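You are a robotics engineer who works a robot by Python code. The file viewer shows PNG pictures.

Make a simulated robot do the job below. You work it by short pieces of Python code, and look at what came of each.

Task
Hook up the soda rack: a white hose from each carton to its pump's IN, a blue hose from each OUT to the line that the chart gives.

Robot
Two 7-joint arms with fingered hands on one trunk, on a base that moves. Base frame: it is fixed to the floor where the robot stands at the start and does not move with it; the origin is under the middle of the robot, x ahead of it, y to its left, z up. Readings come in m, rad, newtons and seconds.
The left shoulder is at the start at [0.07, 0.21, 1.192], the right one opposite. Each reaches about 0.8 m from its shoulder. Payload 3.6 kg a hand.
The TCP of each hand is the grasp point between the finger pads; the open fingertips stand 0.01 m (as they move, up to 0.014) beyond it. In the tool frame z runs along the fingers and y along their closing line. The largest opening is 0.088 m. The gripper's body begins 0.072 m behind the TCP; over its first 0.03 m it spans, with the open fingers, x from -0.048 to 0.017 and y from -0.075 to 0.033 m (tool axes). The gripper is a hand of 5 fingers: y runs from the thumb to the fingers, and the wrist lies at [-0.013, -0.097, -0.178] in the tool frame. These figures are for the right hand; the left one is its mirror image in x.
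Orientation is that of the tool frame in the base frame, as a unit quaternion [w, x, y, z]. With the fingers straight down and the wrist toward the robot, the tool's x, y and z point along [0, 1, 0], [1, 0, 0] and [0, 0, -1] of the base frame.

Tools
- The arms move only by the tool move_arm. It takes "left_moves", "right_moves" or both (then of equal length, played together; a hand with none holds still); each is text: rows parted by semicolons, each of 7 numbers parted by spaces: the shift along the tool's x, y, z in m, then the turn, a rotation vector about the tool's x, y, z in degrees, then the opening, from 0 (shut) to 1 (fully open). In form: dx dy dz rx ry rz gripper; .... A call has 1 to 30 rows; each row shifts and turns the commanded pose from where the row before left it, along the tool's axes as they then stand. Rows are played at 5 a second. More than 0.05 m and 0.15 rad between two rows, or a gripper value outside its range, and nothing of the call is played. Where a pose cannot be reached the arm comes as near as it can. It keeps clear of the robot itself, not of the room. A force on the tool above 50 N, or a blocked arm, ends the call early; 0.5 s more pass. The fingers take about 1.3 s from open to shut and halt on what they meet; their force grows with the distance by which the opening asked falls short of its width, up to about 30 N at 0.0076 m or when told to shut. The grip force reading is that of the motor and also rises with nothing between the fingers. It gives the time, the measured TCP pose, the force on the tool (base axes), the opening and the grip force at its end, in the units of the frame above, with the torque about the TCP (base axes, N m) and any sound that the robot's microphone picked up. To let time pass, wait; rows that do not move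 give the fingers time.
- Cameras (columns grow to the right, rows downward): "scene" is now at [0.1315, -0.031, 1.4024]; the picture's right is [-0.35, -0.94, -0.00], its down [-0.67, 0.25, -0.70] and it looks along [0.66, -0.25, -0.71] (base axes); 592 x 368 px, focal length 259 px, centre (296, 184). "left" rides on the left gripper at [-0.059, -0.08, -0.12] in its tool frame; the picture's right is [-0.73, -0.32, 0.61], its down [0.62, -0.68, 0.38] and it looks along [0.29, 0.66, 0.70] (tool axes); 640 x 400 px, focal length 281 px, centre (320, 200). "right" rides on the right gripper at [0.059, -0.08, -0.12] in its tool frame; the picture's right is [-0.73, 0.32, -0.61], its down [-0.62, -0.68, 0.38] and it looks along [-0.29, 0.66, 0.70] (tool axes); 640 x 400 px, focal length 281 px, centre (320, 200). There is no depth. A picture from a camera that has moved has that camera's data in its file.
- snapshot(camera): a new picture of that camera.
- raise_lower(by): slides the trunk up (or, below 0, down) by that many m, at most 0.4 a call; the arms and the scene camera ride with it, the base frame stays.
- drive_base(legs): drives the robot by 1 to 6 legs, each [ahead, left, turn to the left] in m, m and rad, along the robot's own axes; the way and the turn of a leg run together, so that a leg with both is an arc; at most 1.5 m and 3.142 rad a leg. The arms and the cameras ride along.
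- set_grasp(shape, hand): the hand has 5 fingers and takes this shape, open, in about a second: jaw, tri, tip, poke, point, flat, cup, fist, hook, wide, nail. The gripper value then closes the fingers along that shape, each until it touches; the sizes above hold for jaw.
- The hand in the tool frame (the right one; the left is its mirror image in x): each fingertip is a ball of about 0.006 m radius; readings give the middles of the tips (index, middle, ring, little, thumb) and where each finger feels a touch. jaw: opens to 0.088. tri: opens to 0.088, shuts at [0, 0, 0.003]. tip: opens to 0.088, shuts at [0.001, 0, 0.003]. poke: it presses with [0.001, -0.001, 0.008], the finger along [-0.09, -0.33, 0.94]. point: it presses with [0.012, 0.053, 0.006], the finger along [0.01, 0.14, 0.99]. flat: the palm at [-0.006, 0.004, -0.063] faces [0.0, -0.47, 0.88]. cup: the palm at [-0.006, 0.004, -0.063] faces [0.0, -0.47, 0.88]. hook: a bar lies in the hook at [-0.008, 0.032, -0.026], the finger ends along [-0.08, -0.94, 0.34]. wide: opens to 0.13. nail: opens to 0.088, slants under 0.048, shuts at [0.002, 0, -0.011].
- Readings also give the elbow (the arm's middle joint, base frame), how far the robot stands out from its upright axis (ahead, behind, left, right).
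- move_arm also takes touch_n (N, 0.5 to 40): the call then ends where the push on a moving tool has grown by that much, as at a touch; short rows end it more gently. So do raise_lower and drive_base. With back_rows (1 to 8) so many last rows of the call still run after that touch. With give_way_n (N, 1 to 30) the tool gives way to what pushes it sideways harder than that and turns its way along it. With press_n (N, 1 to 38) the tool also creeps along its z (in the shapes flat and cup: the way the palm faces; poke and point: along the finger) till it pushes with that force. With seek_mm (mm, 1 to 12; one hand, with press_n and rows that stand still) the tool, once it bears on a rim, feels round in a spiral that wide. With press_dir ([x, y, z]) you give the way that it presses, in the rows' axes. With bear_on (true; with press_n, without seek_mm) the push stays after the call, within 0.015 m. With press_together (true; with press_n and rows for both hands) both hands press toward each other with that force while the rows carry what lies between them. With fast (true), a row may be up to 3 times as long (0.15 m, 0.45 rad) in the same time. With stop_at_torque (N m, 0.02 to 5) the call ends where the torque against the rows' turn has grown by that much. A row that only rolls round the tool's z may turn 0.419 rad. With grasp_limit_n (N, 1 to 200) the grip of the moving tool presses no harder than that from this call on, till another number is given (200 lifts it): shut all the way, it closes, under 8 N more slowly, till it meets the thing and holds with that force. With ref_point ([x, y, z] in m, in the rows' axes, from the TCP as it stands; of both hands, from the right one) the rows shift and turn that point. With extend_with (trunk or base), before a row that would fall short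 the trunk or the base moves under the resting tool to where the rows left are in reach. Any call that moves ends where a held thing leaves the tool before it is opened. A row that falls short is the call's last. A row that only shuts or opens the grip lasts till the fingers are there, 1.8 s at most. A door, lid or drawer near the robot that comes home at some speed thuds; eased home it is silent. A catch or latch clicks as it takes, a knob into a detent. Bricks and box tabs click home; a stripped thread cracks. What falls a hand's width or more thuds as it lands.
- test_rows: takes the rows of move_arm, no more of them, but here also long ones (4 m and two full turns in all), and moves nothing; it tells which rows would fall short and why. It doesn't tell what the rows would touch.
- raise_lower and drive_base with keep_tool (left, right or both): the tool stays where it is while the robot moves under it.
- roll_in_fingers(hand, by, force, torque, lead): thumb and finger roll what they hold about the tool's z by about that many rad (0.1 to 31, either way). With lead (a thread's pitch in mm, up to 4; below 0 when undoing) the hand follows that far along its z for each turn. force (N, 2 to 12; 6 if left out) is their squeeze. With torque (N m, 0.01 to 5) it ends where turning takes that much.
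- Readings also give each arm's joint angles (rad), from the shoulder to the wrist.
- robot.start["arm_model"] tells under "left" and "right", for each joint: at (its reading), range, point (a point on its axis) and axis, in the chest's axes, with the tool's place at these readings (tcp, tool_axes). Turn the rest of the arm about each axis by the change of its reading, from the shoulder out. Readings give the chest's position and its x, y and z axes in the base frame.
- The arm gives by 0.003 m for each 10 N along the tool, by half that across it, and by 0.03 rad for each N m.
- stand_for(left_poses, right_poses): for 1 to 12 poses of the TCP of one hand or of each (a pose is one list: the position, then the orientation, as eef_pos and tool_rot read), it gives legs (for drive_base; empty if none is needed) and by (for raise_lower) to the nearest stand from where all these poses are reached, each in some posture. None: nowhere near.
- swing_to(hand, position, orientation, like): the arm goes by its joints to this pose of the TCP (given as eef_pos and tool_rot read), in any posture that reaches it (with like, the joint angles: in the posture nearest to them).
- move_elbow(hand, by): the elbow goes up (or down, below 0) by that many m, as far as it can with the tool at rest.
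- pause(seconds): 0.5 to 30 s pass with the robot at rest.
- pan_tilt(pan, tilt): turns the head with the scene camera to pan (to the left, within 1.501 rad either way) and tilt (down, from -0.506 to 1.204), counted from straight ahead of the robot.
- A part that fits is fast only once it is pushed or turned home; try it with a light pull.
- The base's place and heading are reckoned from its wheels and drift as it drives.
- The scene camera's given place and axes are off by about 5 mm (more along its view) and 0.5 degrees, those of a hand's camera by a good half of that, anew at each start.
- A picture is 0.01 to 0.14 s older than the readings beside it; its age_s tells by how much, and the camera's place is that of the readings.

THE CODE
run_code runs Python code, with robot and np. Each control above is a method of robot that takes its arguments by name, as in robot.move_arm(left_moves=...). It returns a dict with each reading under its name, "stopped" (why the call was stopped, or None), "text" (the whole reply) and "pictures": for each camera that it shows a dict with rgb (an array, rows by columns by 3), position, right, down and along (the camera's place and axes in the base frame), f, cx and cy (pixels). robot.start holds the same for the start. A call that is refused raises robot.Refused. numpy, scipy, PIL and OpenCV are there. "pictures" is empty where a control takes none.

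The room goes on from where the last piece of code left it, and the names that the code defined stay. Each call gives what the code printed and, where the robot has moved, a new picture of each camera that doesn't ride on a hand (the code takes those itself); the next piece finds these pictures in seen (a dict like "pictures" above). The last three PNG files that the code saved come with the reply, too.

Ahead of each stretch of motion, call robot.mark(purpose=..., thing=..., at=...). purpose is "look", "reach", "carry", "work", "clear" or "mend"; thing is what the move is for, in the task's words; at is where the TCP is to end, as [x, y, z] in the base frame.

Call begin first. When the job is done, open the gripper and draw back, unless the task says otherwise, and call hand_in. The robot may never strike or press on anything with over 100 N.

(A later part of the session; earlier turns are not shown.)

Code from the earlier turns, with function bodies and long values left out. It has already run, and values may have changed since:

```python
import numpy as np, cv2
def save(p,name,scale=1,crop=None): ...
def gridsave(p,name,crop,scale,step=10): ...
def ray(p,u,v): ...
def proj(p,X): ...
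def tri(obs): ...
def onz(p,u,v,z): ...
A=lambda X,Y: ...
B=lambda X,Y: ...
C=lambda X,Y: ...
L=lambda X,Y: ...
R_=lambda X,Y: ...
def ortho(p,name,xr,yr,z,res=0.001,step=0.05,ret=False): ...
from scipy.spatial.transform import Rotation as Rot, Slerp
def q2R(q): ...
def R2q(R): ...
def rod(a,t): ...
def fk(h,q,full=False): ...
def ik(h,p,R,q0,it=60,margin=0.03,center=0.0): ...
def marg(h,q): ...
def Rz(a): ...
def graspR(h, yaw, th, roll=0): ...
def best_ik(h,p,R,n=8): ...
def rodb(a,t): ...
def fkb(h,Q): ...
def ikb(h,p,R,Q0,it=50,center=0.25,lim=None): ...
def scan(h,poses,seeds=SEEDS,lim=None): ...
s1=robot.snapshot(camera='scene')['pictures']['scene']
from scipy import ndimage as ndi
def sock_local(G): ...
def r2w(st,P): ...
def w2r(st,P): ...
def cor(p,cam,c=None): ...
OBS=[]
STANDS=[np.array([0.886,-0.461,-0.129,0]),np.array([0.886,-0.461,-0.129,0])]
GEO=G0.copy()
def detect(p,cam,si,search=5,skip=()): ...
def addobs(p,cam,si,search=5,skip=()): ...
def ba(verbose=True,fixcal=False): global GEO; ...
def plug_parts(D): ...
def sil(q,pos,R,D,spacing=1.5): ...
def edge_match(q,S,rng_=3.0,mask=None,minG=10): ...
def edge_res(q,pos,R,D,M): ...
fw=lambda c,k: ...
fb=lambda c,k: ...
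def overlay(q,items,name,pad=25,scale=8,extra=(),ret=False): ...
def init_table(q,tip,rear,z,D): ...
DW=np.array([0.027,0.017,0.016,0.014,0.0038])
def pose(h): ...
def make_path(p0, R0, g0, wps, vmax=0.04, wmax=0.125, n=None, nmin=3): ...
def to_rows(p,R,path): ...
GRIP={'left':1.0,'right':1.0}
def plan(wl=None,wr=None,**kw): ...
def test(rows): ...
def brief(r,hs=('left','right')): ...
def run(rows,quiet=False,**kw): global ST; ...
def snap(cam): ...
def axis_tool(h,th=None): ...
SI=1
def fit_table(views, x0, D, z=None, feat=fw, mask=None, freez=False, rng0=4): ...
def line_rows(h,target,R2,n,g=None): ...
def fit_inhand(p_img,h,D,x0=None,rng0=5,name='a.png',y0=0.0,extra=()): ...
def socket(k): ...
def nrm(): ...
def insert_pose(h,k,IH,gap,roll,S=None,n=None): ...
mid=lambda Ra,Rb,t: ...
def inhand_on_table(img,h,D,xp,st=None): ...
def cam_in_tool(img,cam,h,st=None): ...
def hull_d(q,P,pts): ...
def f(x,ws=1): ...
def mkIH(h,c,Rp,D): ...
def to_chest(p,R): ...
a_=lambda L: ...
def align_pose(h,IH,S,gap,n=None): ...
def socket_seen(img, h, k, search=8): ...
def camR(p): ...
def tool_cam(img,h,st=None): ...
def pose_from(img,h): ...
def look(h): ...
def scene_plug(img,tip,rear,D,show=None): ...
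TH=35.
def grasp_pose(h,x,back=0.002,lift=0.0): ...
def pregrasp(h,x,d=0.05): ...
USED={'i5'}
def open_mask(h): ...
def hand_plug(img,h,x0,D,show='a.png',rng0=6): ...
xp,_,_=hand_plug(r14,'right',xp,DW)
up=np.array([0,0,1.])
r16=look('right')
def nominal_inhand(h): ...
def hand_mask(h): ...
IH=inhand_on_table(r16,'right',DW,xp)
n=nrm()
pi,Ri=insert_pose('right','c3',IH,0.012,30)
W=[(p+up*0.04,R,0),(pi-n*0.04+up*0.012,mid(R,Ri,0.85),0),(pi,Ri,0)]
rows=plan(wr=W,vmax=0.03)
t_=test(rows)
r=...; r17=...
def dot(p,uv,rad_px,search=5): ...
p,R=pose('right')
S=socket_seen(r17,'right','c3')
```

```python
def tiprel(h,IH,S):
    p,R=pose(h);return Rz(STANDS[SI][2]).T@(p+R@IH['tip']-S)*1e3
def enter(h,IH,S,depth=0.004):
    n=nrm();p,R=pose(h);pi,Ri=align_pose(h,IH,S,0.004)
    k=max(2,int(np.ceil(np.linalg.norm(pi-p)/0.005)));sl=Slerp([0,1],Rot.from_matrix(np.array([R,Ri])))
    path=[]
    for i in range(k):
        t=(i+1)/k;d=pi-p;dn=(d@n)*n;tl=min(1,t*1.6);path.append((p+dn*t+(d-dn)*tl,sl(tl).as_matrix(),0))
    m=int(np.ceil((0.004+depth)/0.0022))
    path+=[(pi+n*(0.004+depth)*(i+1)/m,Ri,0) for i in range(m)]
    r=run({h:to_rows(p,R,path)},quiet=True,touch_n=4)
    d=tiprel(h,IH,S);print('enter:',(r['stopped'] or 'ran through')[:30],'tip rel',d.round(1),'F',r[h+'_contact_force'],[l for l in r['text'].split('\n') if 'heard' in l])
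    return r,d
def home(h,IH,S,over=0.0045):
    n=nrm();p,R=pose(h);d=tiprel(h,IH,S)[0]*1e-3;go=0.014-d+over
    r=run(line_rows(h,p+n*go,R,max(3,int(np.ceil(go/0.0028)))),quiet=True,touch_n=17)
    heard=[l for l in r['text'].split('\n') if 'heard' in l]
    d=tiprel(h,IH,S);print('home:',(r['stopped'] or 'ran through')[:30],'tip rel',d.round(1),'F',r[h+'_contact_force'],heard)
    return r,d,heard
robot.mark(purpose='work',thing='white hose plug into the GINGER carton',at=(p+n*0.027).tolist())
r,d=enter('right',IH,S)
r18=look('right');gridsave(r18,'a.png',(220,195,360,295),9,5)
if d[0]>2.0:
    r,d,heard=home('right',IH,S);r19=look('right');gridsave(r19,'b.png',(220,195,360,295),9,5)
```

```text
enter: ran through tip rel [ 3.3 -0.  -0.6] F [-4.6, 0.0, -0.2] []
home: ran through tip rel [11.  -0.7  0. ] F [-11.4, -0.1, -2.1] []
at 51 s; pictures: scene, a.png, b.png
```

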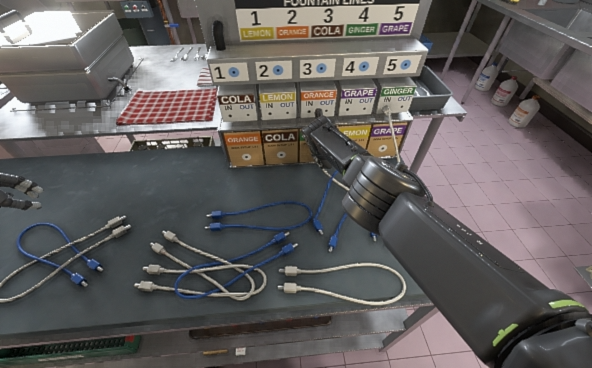

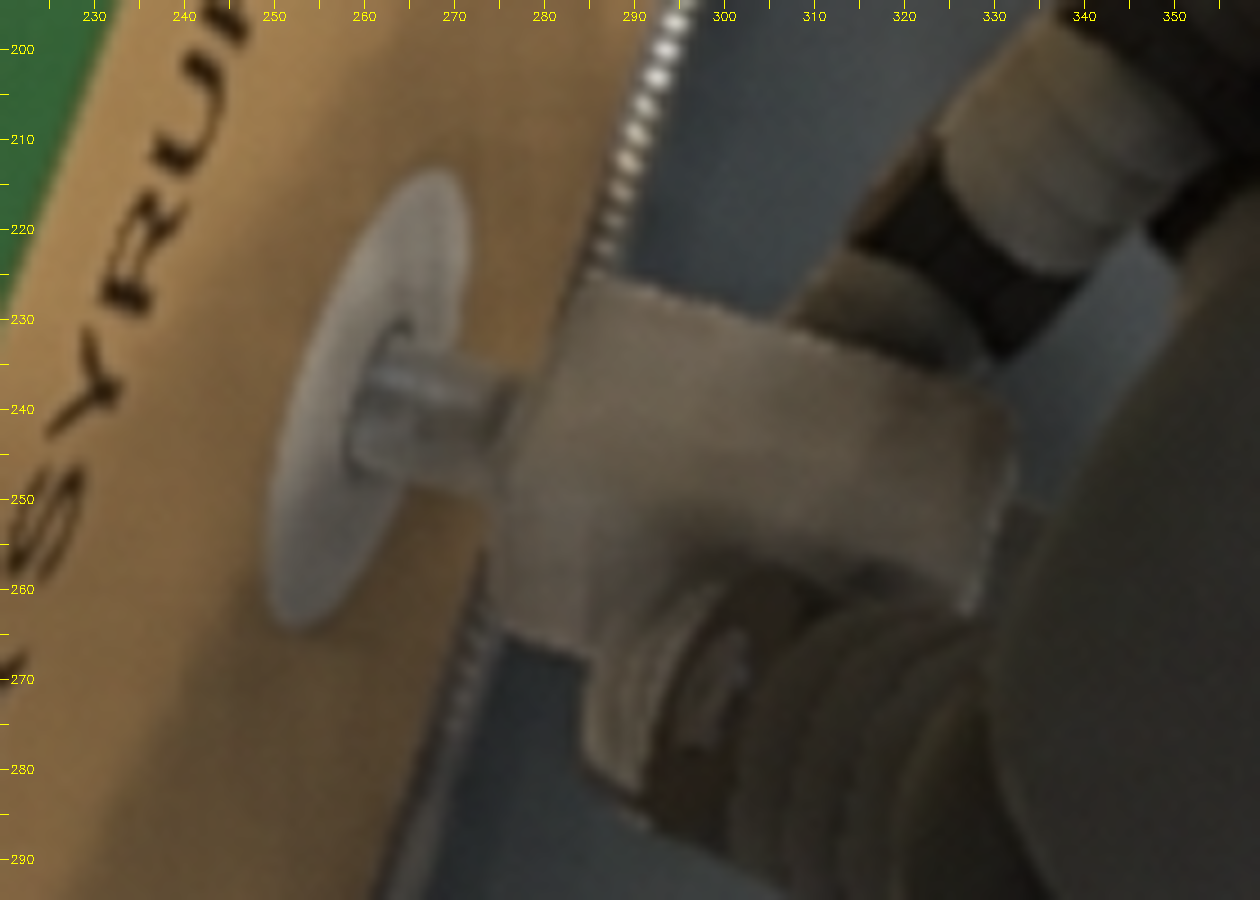

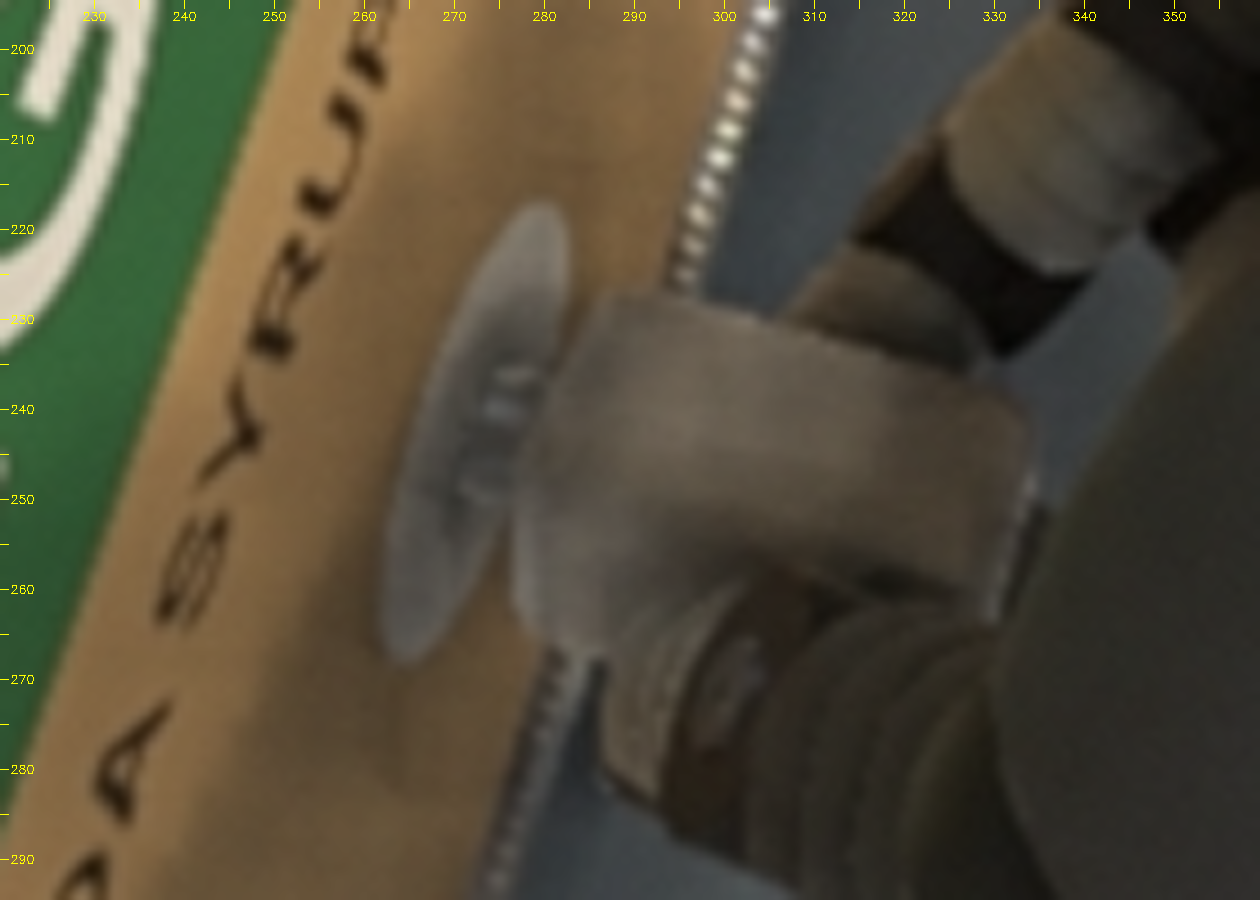

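```python
def push(h,go,rows=3,touch=12):
    n=nrm();p,R=pose(h);r=run(line_rows(h,p+n*go,R,rows),quiet=True,touch_n=touch)
    heard=[l for l in r['text'].split('\n') if 'heard' in l];d=tiprel(h,IH,S)
    print('push:',(r['stopped'] or 'ran through')[:30],'tip rel',d.round(1),'F',r[h+'_contact_force'],heard);return r,d,heard
r,d,heard=push('right',0.006)
r19=look('right');gridsave(r19,'b.png',(220,195,360,295),9,5)
```

```text
push: ran through tip rel [10.9 -0.6  0. ] F [-11.1, 0.4, -2.0] []
at 52 s; pictures: scene, b.png
```

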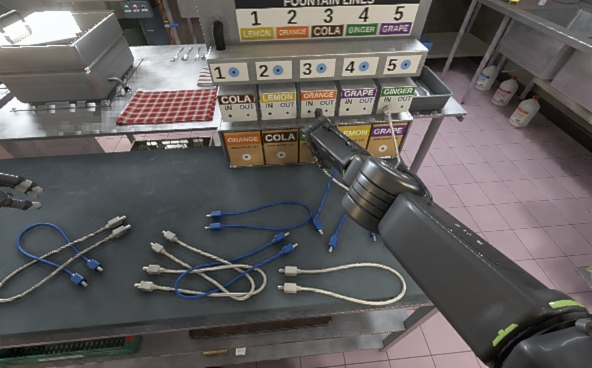

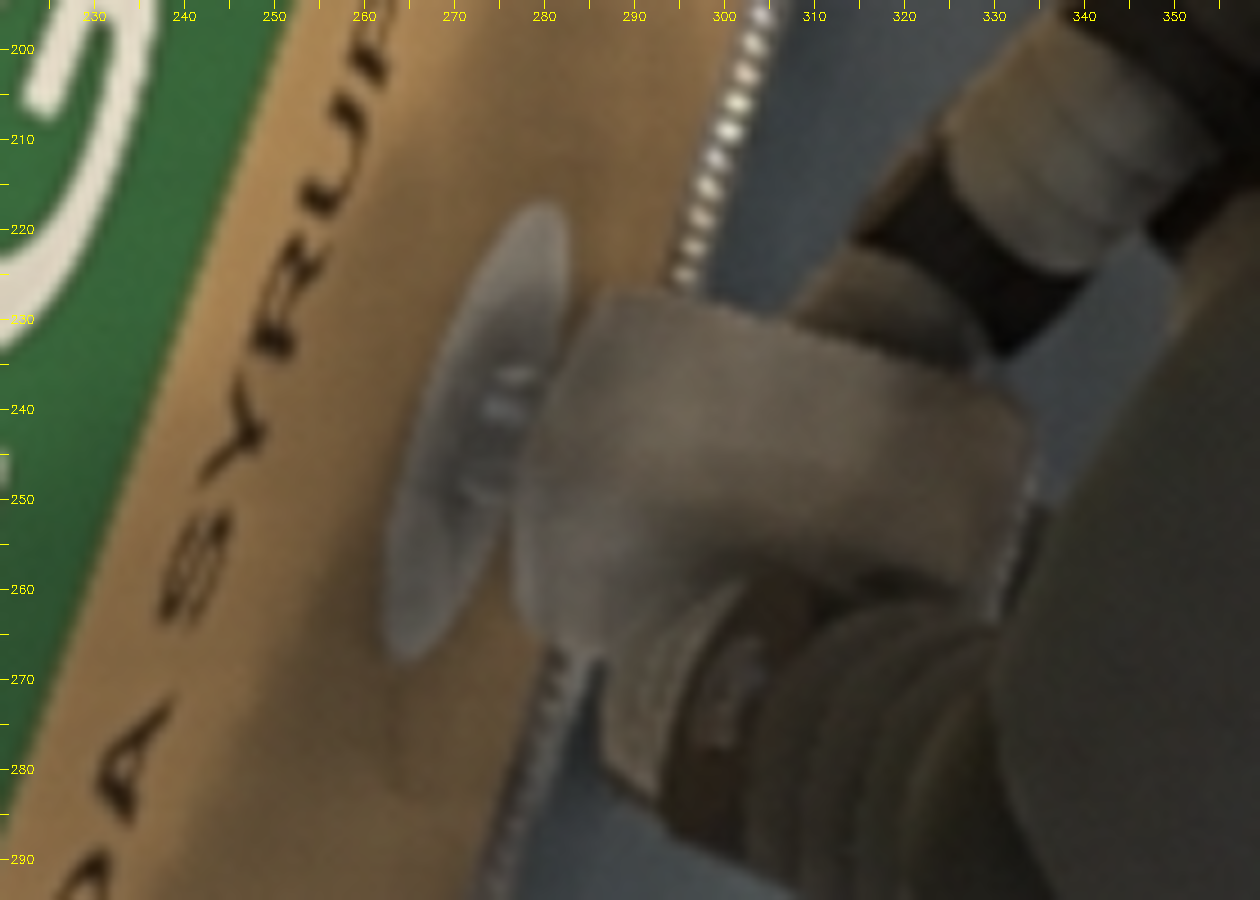

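```python
print(r['text']);save(r19,'a.png',2)
p,R=pose('right');test(line_rows('right',p+n*0.01,R,2))
```

```text
time_s: 51.7
left_eef_pos: [0.7298, 0.1718, 0.9903]
left_tool_rot: [0.217, 0.541, 0.799, -0.146]
left_contact_force: [0.2, 0.0, 0.3]
left_wrist_torque: [-0.04, -0.03, 0.0]
left_gripper_width: 0.026
left_grip_force: 0.1
left_shape: tri
left_fingertips: [[-0.0084, 0.02, 0.0034], [0.0084, 0.0189, 0.0025], [0.0206, -0.006, -0.0455], [0.0302, -0.0072, -0.0515], [-0.0009, -0.0199, 0.0032]]
left_joint angles: [1.548, 1.606, -1.719, 1.684, 1.546, -0.59, 0.773]
left_elbow: [0.3083, 0.2605, 1.1872]
right_eef_pos: [0.8791, -0.4727, 0.8394]
right_tool_rot: [-0.221, 0.914, -0.162, 0.299]
right_contact_force: [-11.1, 0.4, -2.0]
right_wrist_torque: [-0.01, 0.03, -0.01]
right_gripper_width: 0.0119
right_grip_force: 30.1
right_shape: tip
right_fingertips: [[0.0002, 0.0121, 0.0033], [-0.0071, -0.0018, -0.0498], [-0.0215, -0.0039, -0.0546], [-0.0307, -0.0039, -0.059], [0.0004, -0.0103, 0.0008]]
right_touch: [[0.0006, 0.0097, 0.0035], -, -, -, [-0.0004, -0.0069, 0.0009]]
right_joint angles: [1.216, -0.08, -1.082, 0.182, 0.613, -0.958, 2.375]
right_elbow: [0.494, -0.4482, 1.0987]
right hand out of reach, approached as far as the arm can: row 1 (row 1: the arm is stretched; short by 0.003 m and 0.0 rad)
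right joints allow a turn about the tool's z of: [0.0, 0.0]
trunk travel left (down, up): [-0.728, 0.212]
robot x, y, heading: [0.1605, -0.2419, -0.132]
stands out: [0.754, 0.267, 0.588, 0.268]
chest position: [0.1619, -0.2424, 1.1928]
chest axes: [[0.9915, -0.1298, -0.001], [0.1298, 0.9915, -0.0015], [0.0012, 0.0014, 1.0]]
head pan, tilt: [-0.098, 0.841]
2 rows: right hand would fall short: row 1, 2 (row 1: the arm is stretched; short by 0.005 m and 0.0 rad; the last pose is in reach with the trunk moved by -0.05 m; with extend_with the robot looks for a place from which the rows are in reach)
right fingertips at the last pose, as now bent (base frame): [[0.891, -0.483, 0.832], [0.855, -0.484, 0.873], [0.841, -0.478, 0.871], [0.831, -0.475, 0.87], [0.893, -0.465, 0.844]]
at 52 s; pictures: scene, a.png
```

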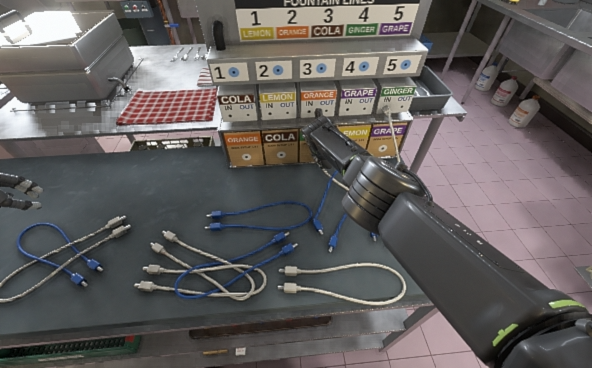

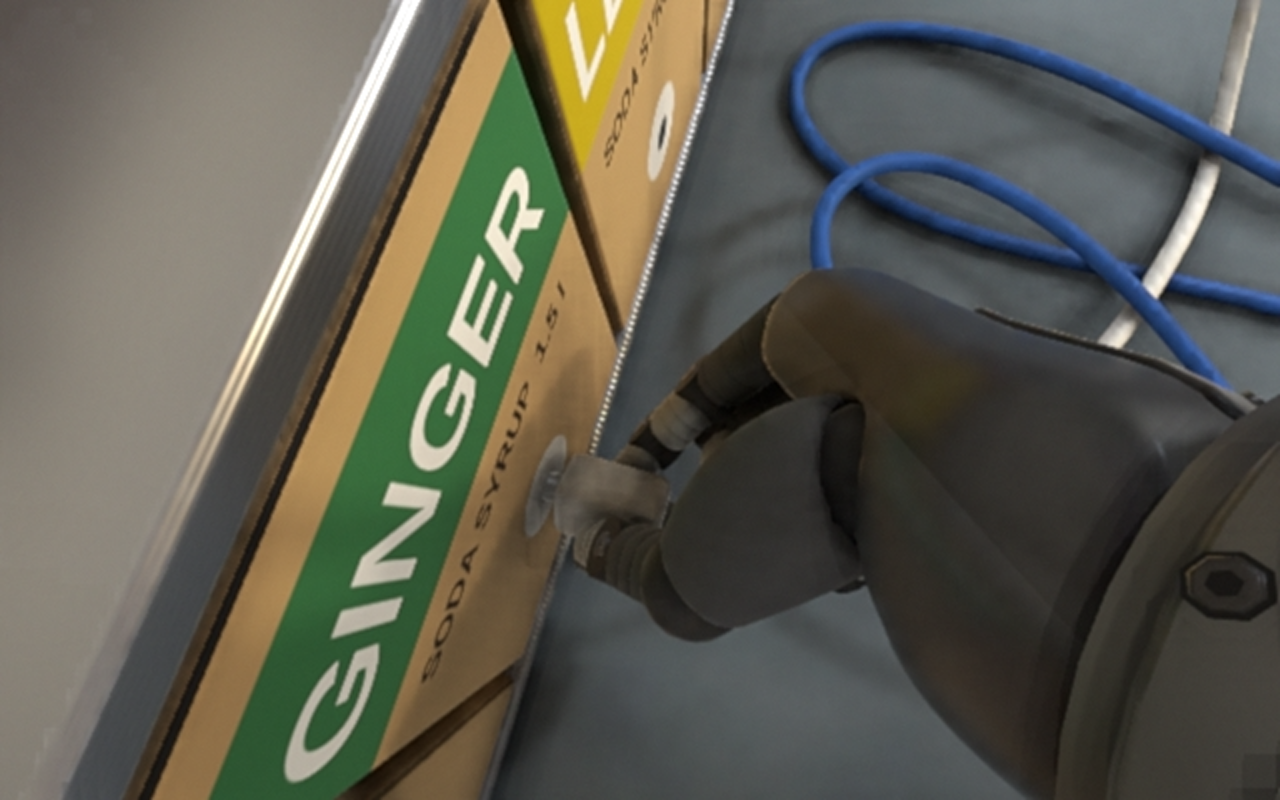

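```python
ST=robot.raise_lower(by=-0.06,keep_tool='right');brief(ST,['right']);print(tiprel('right',IH,S),ST['chest position'])
def short(r): 
    for l in r['text'].split('\n'):
        if 'out of reach' in l or 'short by' in l: print('  !!',l)
F=np.array(ST['right_contact_force'])@n
if 'heard' not in ST['text']:
    r,d,heard=push('right',0.006+max(0,(11+F))/1600,4,touch=12+max(0,11+F));short(r)
r19=look('right');gridsave(r19,'b.png',(220,195,360,295),9,5)
```

```text
t 52.6 stopped: None
  right [0.8795, -0.4731, 0.8396] F [-12.1, 2.5, -0.8] T [-0.02, 0.02, -0.03] w 0.0119 gf 29.8 q [1.267, -0.147, -1.134, 0.028, 0.712, -0.908, 2.311]
  > right_touch: [[0.0004, 0.0102, 0.0029], -, -, -, [0.0002, -0.0072, 0.0006]]
  > right hand out of reach, approached as far as the arm can: row 1
[11.4012 -0.8918  0.2004] [0.1606, -0.2403, 1.1847]
push: ran through tip rel [14.  -0.3 -0.6] F [-7.7, 0.7, -0.5] ['heard: snap']
at 54 s; pictures: scene, b.png
```

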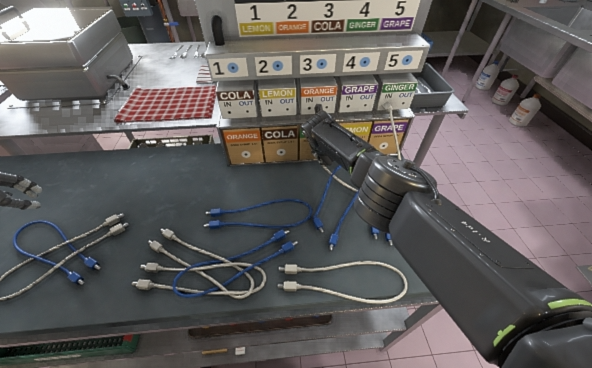

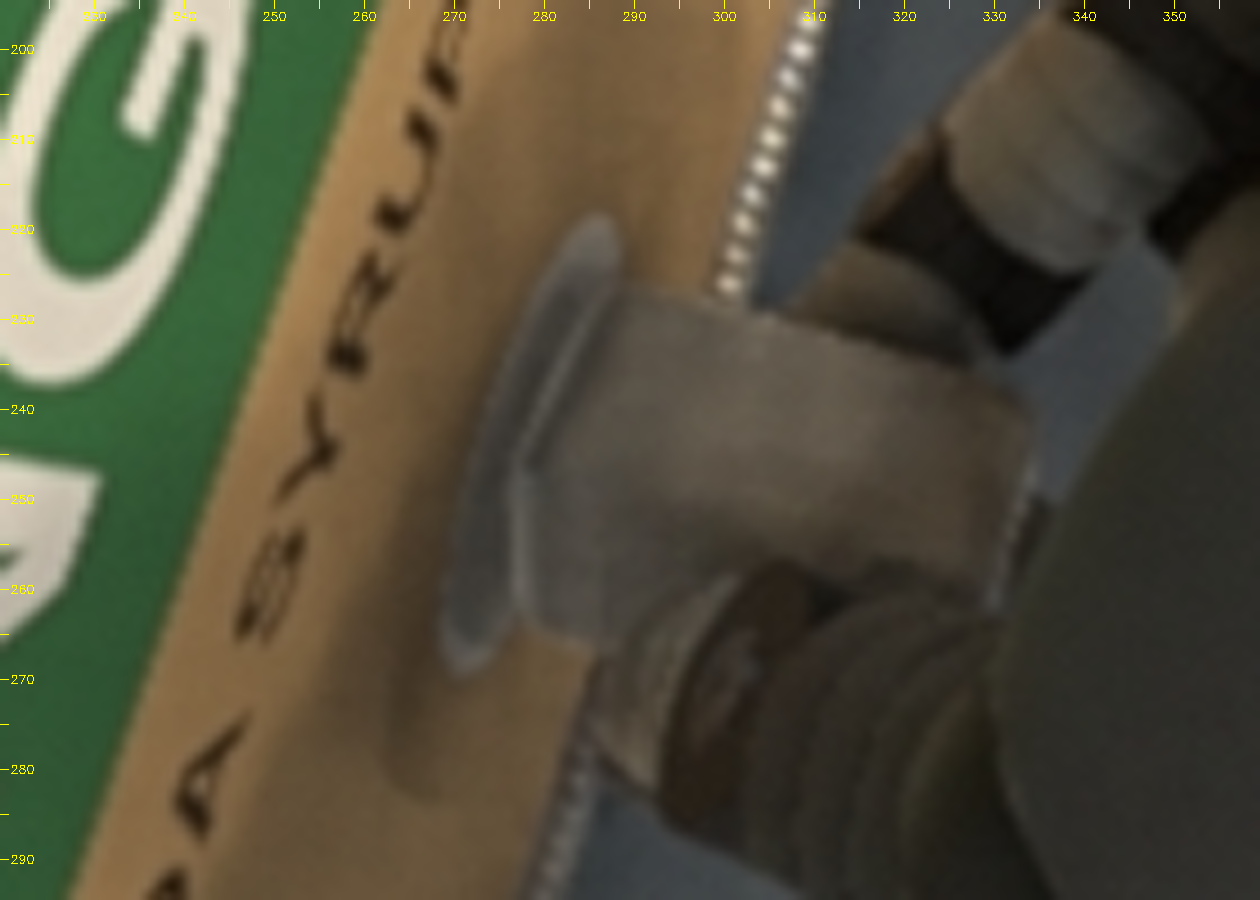

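```python
USED.add('c3')
def tug(h):
    n=nrm();p,R=pose(h);F=-np.array(ST[h+'_contact_force'])@n
    rows=line_rows(h,p-n*np.clip((F+3)/1700,0.002,0.012),R,2);rows[h]+=['0 0 0 0 0 0 0']
    r=run(rows,quiet=True);d=(pose(h)[0]-p)@n;F2=np.array(r[h+'_contact_force'])@n
    print('tug: moved mm',round(d*1e3,1),'pull N',round(F2,1),[l for l in r['text'].split('\n') if 'heard' in l]);return d,F2
def base_pose(x,y,z):
    bx,by,bh=ST['robot x, y, heading'];return Rz(bh)@np.array([x,y,0])+[bx,by,z]
def heading(): return np.degrees(ST['robot x, y, heading'][2])
d,F2=tug('right')
if d>-0.0025:
    park=base_pose(0.47,-0.33,1.0);Rp_=graspR('right',heading()+50,TH)
    robot.mark(purpose='clear',thing='white hose plug in the GINGER carton',at=park.tolist())
    p,R=pose('right');GRIP['right']=0.31
    rows=plan(wr=[(p-R[:,2]*0.03,R,0.31),(p-n*0.11+up*0.11,mid(R,Rp_,0.25),0.33),(park,Rp_,0.33)])
    rows['right']=['0 0 0 0 0 0 0.31']+rows['right']
    r=run(rows)
s20=snap('scene');save(s20,'a.png',3)
```

```text
tug: moved mm -2.6 pull N 3.1 []
at 55 s; pictures: scene, a.png
```

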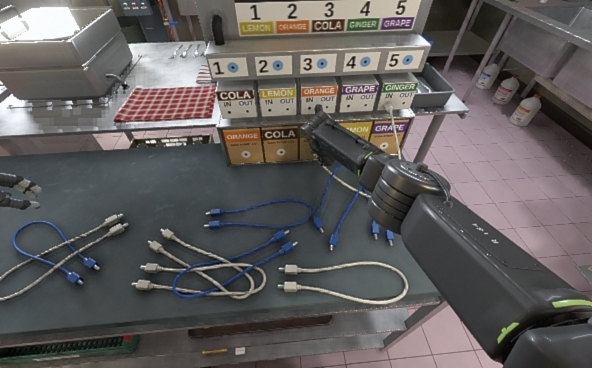

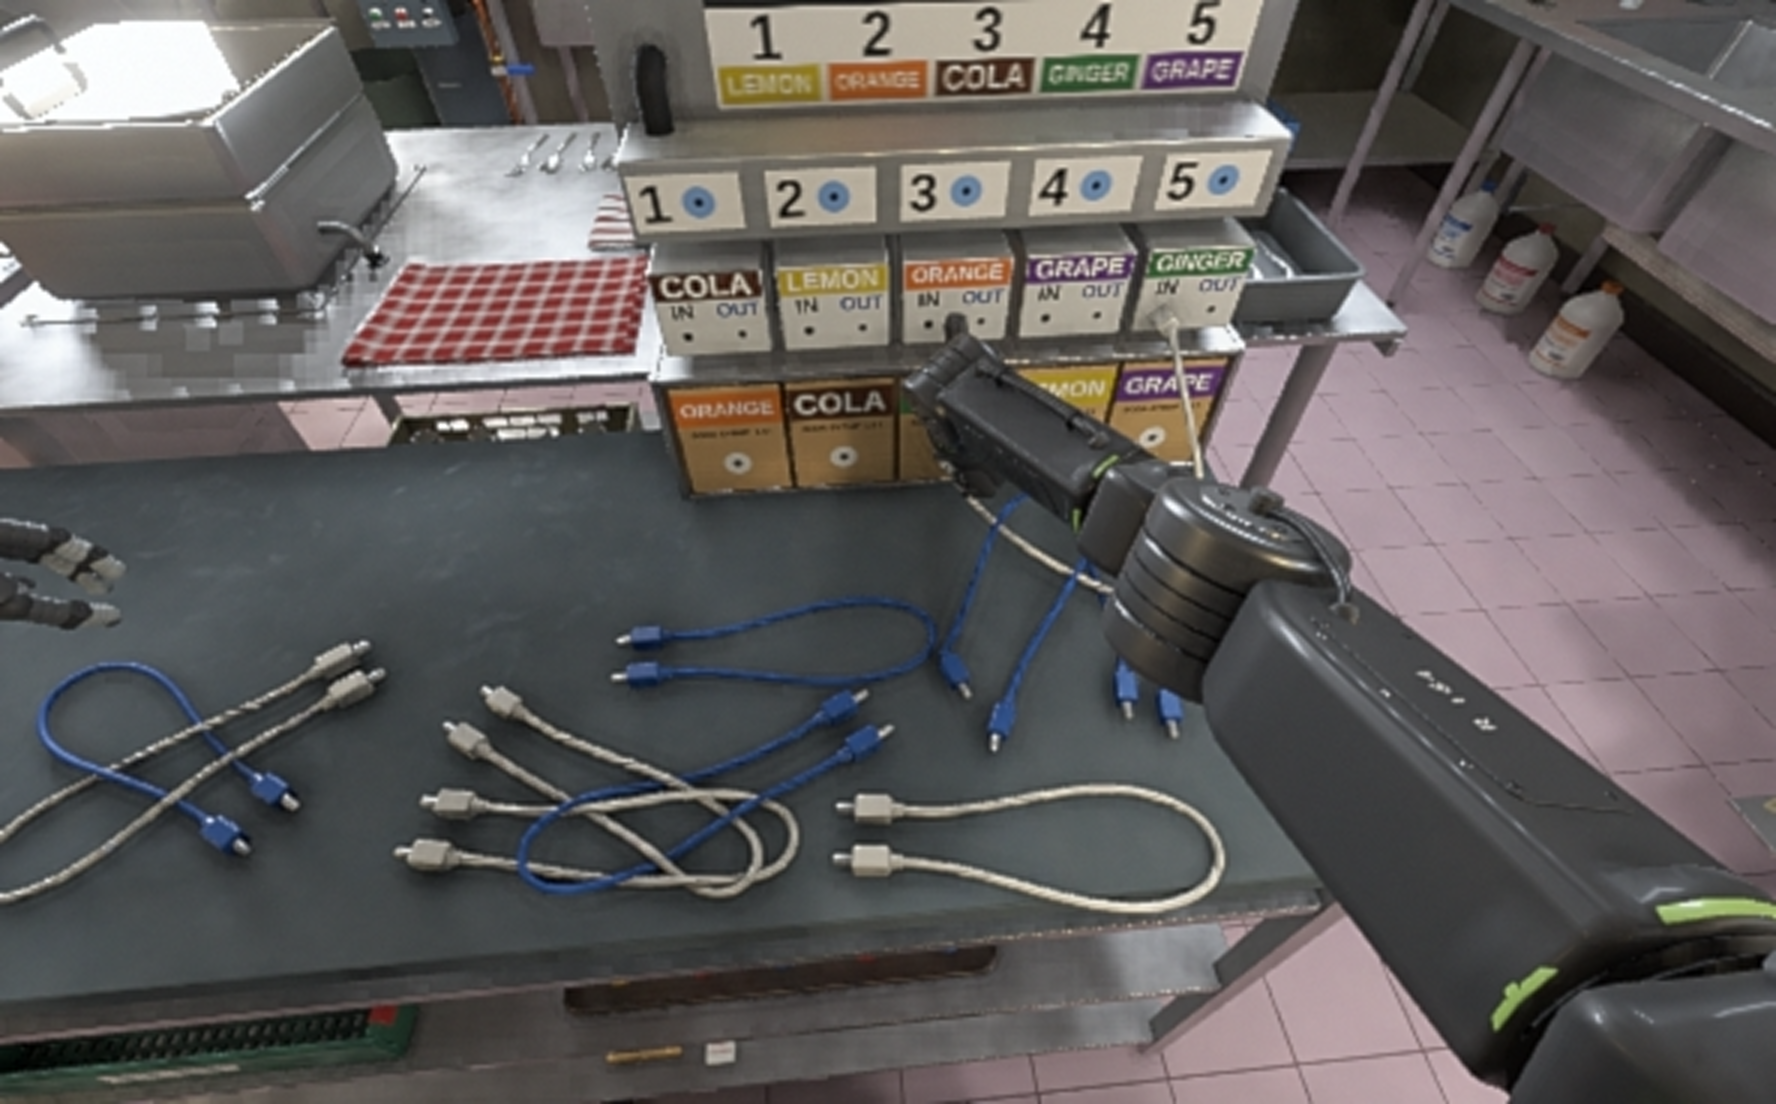

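```python
r20=look('right');gridsave(r20,'a.png',(220,195,360,295),9,5)
# room to the table
qa,qb=cor(s1,'scene'),cor(s20,'scene')
for nm,a,b in (('low shelf right corner',(1262,646),(1150,1042)),('mid shelf',(1352,578),(1215,988)),('up shelf',(1500,480),(1318,905))):
    oa,da=ray(qa,a[0]/3,a[1]/3);ob_,db=ray(qb,b[0]/3,b[1]/3)
    oa=w2r(STANDS[0],oa);da=da@Rz(STANDS[0][2]);ob_=w2r(STANDS[1],ob_);db=db@Rz(STANDS[1][2])
    t=np.linalg.lstsq(np.c_[da,-db],ob_-oa,rcond=None)[0];print(nm,oa+t[0]*da,ob_+t[1]*db)
print('edge',[w2r(STANDS[0],onz(qa,u/3,v/3,0.791)) for u,v in ((18,421),(800,421),(1300,421),(1530,215))])
print('legs',[w2r(STANDS[0],onz(qa,u/3,v/3,0)) for u,v in ((470,661),(1242,661))])
print('base',w2r(STANDS[1],base_pose(0,0,0)))
```

```text
low shelf right corner [-0.4563 -0.2587  0.1399] [-0.4504 -0.2536  0.1392]
mid shelf [-0.4479 -0.2617  0.4136] [-0.4459 -0.2598  0.4132]
up shelf [-0.4432 -0.2788  0.6683] [-0.4387 -0.2748  0.6673]
edge [array([-0.4503,  1.1356,  0.791 ]), array([-0.4517,  0.4331,  0.791 ]), array([-0.4525, -0.0117,  0.791 ]), array([-0.2038, -0.2992,  0.791 ])]
legs [array([-0.4407,  1.1235,  0.    ]), array([-0.4408, -0.2859,  0.    ])]
base [-0.7637  0.1276 -0.    ]
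at 55 s; pictures: a.png
```

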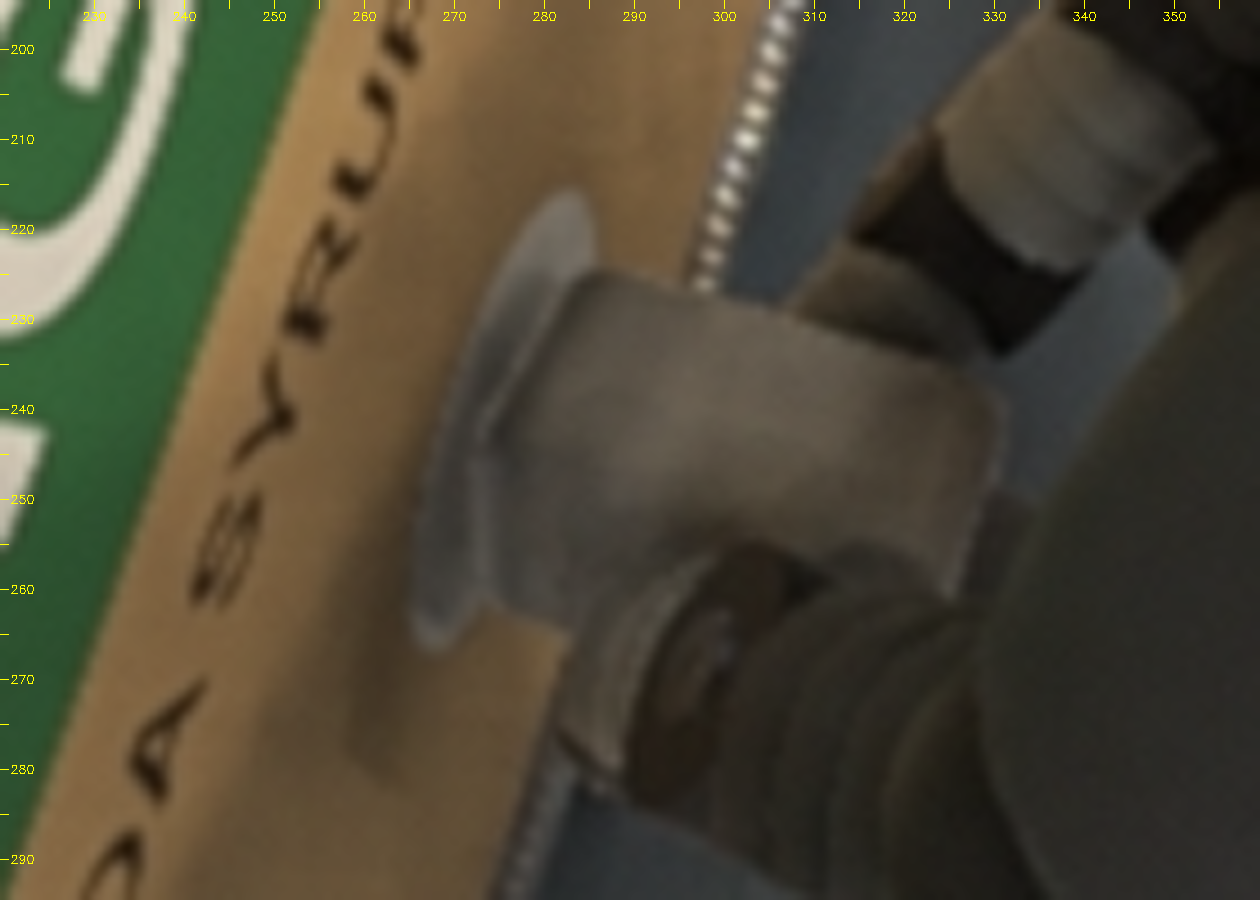

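```python
park=base_pose(0.47,-0.33,1.0);Rp_=graspR('right',heading()+50,TH)
robot.mark(purpose='clear',thing='white hose plug in the GINGER carton',at=park.tolist())
p,R=pose('right');GRIP['right']=0.31
rows=plan(wr=[(p-R[:,2]*0.03,R,0.31),(p-n*0.11+up*0.11,mid(R,Rp_,0.25),0.33),(park,Rp_,0.33)])
rows['right']=['0 0 0 0 0 0 0.31']+rows['right']
r=run(rows);print(r['chest position'])
s20=snap('scene');save(s20,'a.png',3)
# offline: where to stand for the left hand's hose
def rel(pr,Rr,b,cz,bh=0.0):
    return Rz(-bh)@(pr-np.array([b[0],b[1],cz])),Rz(-bh)@Rr
def pick_r(h,xr,yr,yaw):
    R=graspR(h,yaw,TH);return np.array([xr,yr,0.7985])-Rz(np.radians(yaw))@[0.002,0,0]-R@[0,0,0.003],R
def ins_r(h,k,roll,gap):
    R=graspR(h,0,TH,roll);return sock_local(GEO)[k]-[gap+0.032,0,0],R
def reach_tab(h,poses,ys,czs,bx=-0.745,bh=0.0):
    for cz in czs:
        L_=[rel(p,R,(bx,y),cz,bh) for y in ys for p,R in poses];Q,M=scan(h,L_);M=M.reshape(len(ys),-1)
        print(' cz',cz,' | '.join('%5.2f: '%y+' '.join(' . ' if m<0 else '%3d'%(m*100) for m in row) for y,row in zip(ys,M)))
for roll in (30,50):
    print('roll',roll)
    reach_tab('left',[pick_r('left',-0.187,0.575,-63),pick_r('left',-0.22,0.553,-63),ins_r('left','c1',roll,-0.025),ins_r('left','i3',roll,-0.025),ins_r('left','i3',roll,0.05)],[0.12,0.06,0.0,-0.05],[1.08,1.13,1.18])
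```

```text
t 59.1 stopped: None
  right [0.5829, -0.6344, 1.0002] F [-0.1, 0.3, 0.7] T [0.0, -0.02, -0.02] w 0.0282 gf 0.1 q [1.482, 1.628, -1.656, 2.311, 0.733, -0.871, 1.909]
  > right joints allow a turn about the tool's z of: [2.094, -0.698]
[0.1612, -0.2431, 1.1834]
roll 30
 cz 1.08  0.12: 105  85  33  .    2 |  0.06:  86  91  37  .   15 |  0.00:  67  76  40  .   21 | -0.05:  .   63  42  15  23
 cz 1.13  0.12: 109  95  38  .    6 |  0.06:  81  96  42  .   19 |  0.00:  65  77  45  .   24 | -0.05:  .   61  48  21  27
 cz 1.18  0.12:  99 107  36  .    8 |  0.06:  84  96  49  .   22 |  0.00:  22  76  53  .   27 | -0.05:  .   15  56  27  29
roll 50
 cz 1.08  0.12: 105  85  49  .   31 |  0.06:  86  91  50  .   36 |  0.00:  67  76  50  27  38 | -0.05:  .   63  50  31  38
 cz 1.13  0.12: 109  95  55  .   33 |  0.06:  81  96  56  .   39 |  0.00:  65  77  57  34  42 | -0.05:  .   61  56  37  42
 cz 1.18  0.12:  99 107  53  .   33 |  0.06:  84  96  59  .   42 |  0.00:  22  76  55  40  45 | -0.05:  .   15  41  42  46
at 59 s; pictures: scene, a.png
```

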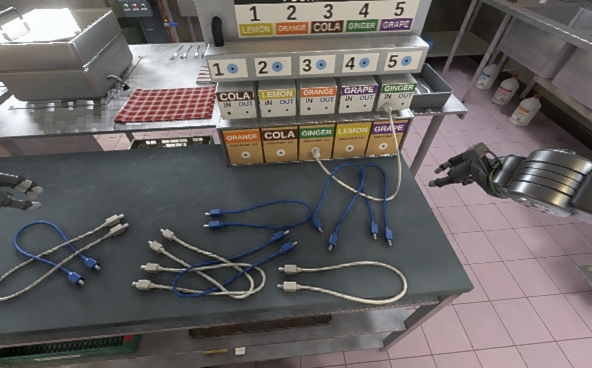

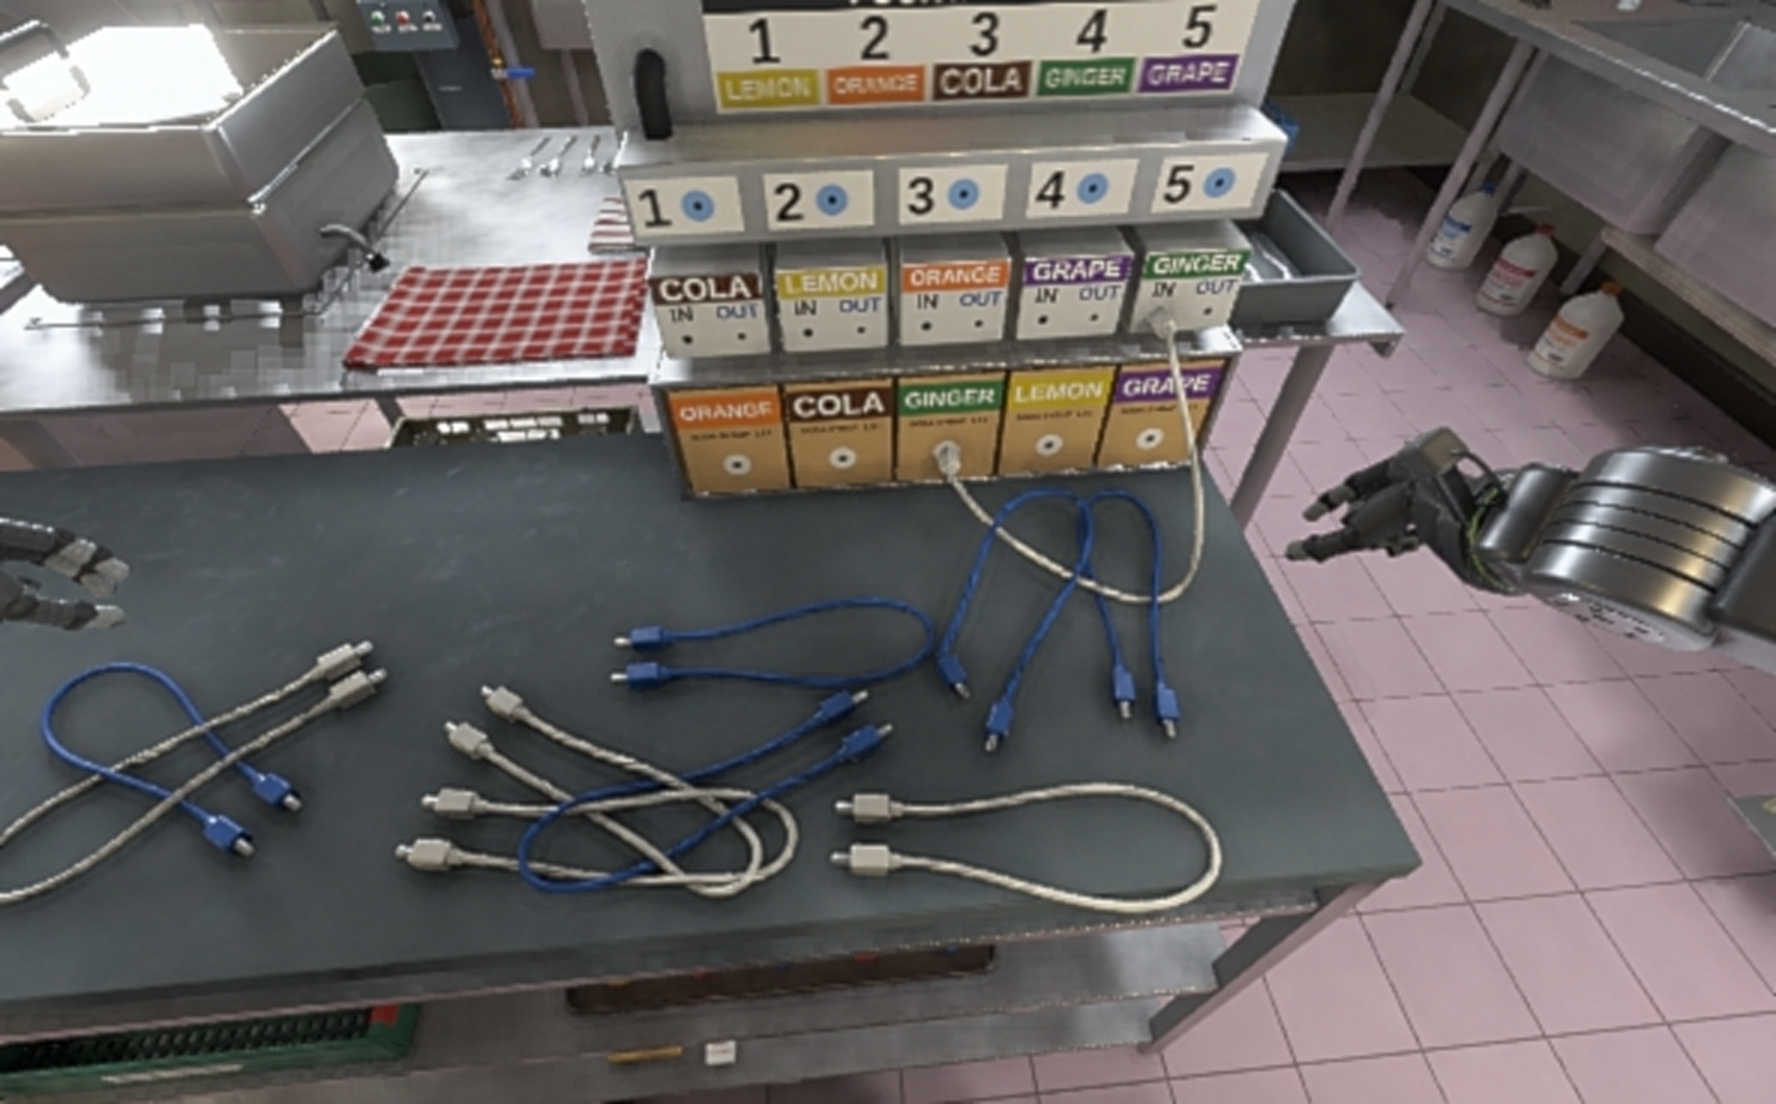

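```python
ZT=0.791
def grasp_pose(h,x,back=0.002,lift=0.0):
    R=graspR(h,np.degrees(x[2]),TH);a=Rz(x[2])@[1,0,0]
    tip=np.r_[x[:2]-back*a[:2],0.7988+lift]
    return tip-R@[0,0,0.003],R
xp=scene_plug(s20,(372/3,646/3),(312/3,672/3),DW,'b.png')
xp2=scene_plug(s20,(386/3,673/3),(326/3,700/3),DW)
pg,Rg=grasp_pose('left',xp);pp,_=pregrasp('left',xp)
robot.mark(purpose='reach',thing='white hose for ORANGE',at=pg.tolist())
ST=robot.set_grasp(shape='tip',hand='left');GRIP['left']=1.0
rows=plan(wl=[(pp,Rg,0.29)],vmax=0.03);t_=test(rows)
if 'every row' in t_['text']:
    r=run(rows);print(r['left_fingertips'])
    l21=look('left');print(addobs(l21,'left',1,8,skip=USED));save(l21,'c.png',2)
    xh,_,_=hand_plug(l21,'left',xp,DW)
```

```text
scene plug [ 0.7934  0.1281 -1.2035] -> [ 0.7921  0.1281 -1.0514  0.799 ] -60.2 0.16 28 rack frame [-0.19   0.582  0.799]
scene plug [ 0.7588  0.1098 -1.2011] -> [ 0.7564  0.1101 -1.0288  0.799 ] -58.9 0.23 27 rack frame [-0.223  0.559  0.799]
7 rows: every row is in reach
left fingertips at the last pose, as now bent (base frame): [[0.82, 0.181, 0.841], [0.761, 0.18, 0.867], [0.75, 0.192, 0.868], [0.743, 0.202, 0.867], [0.733, 0.132, 0.841]]
t 62.9 stopped: None
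  left [0.7766, 0.1583, 0.842] F [0.5, 0.2, -0.1] T [-0.03, -0.01, 0.05] w 0.024 gf 0.2 q [1.264, 1.311, -1.854, 1.388, 1.162, -0.141, 1.339]
  > left joints allow a turn about the tool's z of: [0.0, -1.92]
[[0.0002, 0.0194, 0.0051], [0.007, -0.0026, -0.0392], [0.0206, -0.006, -0.0455], [0.0296, -0.0072, -0.0521], [0.0006, -0.02, 0.0035]]
{}
hand plug [ 0.7908  0.1291 -1.0825  0.799 ] yaw -62.0 shift mm [-1.2  1. ] 0.2 98
at 63 s; pictures: scene, b.png, c.png, a.png
```

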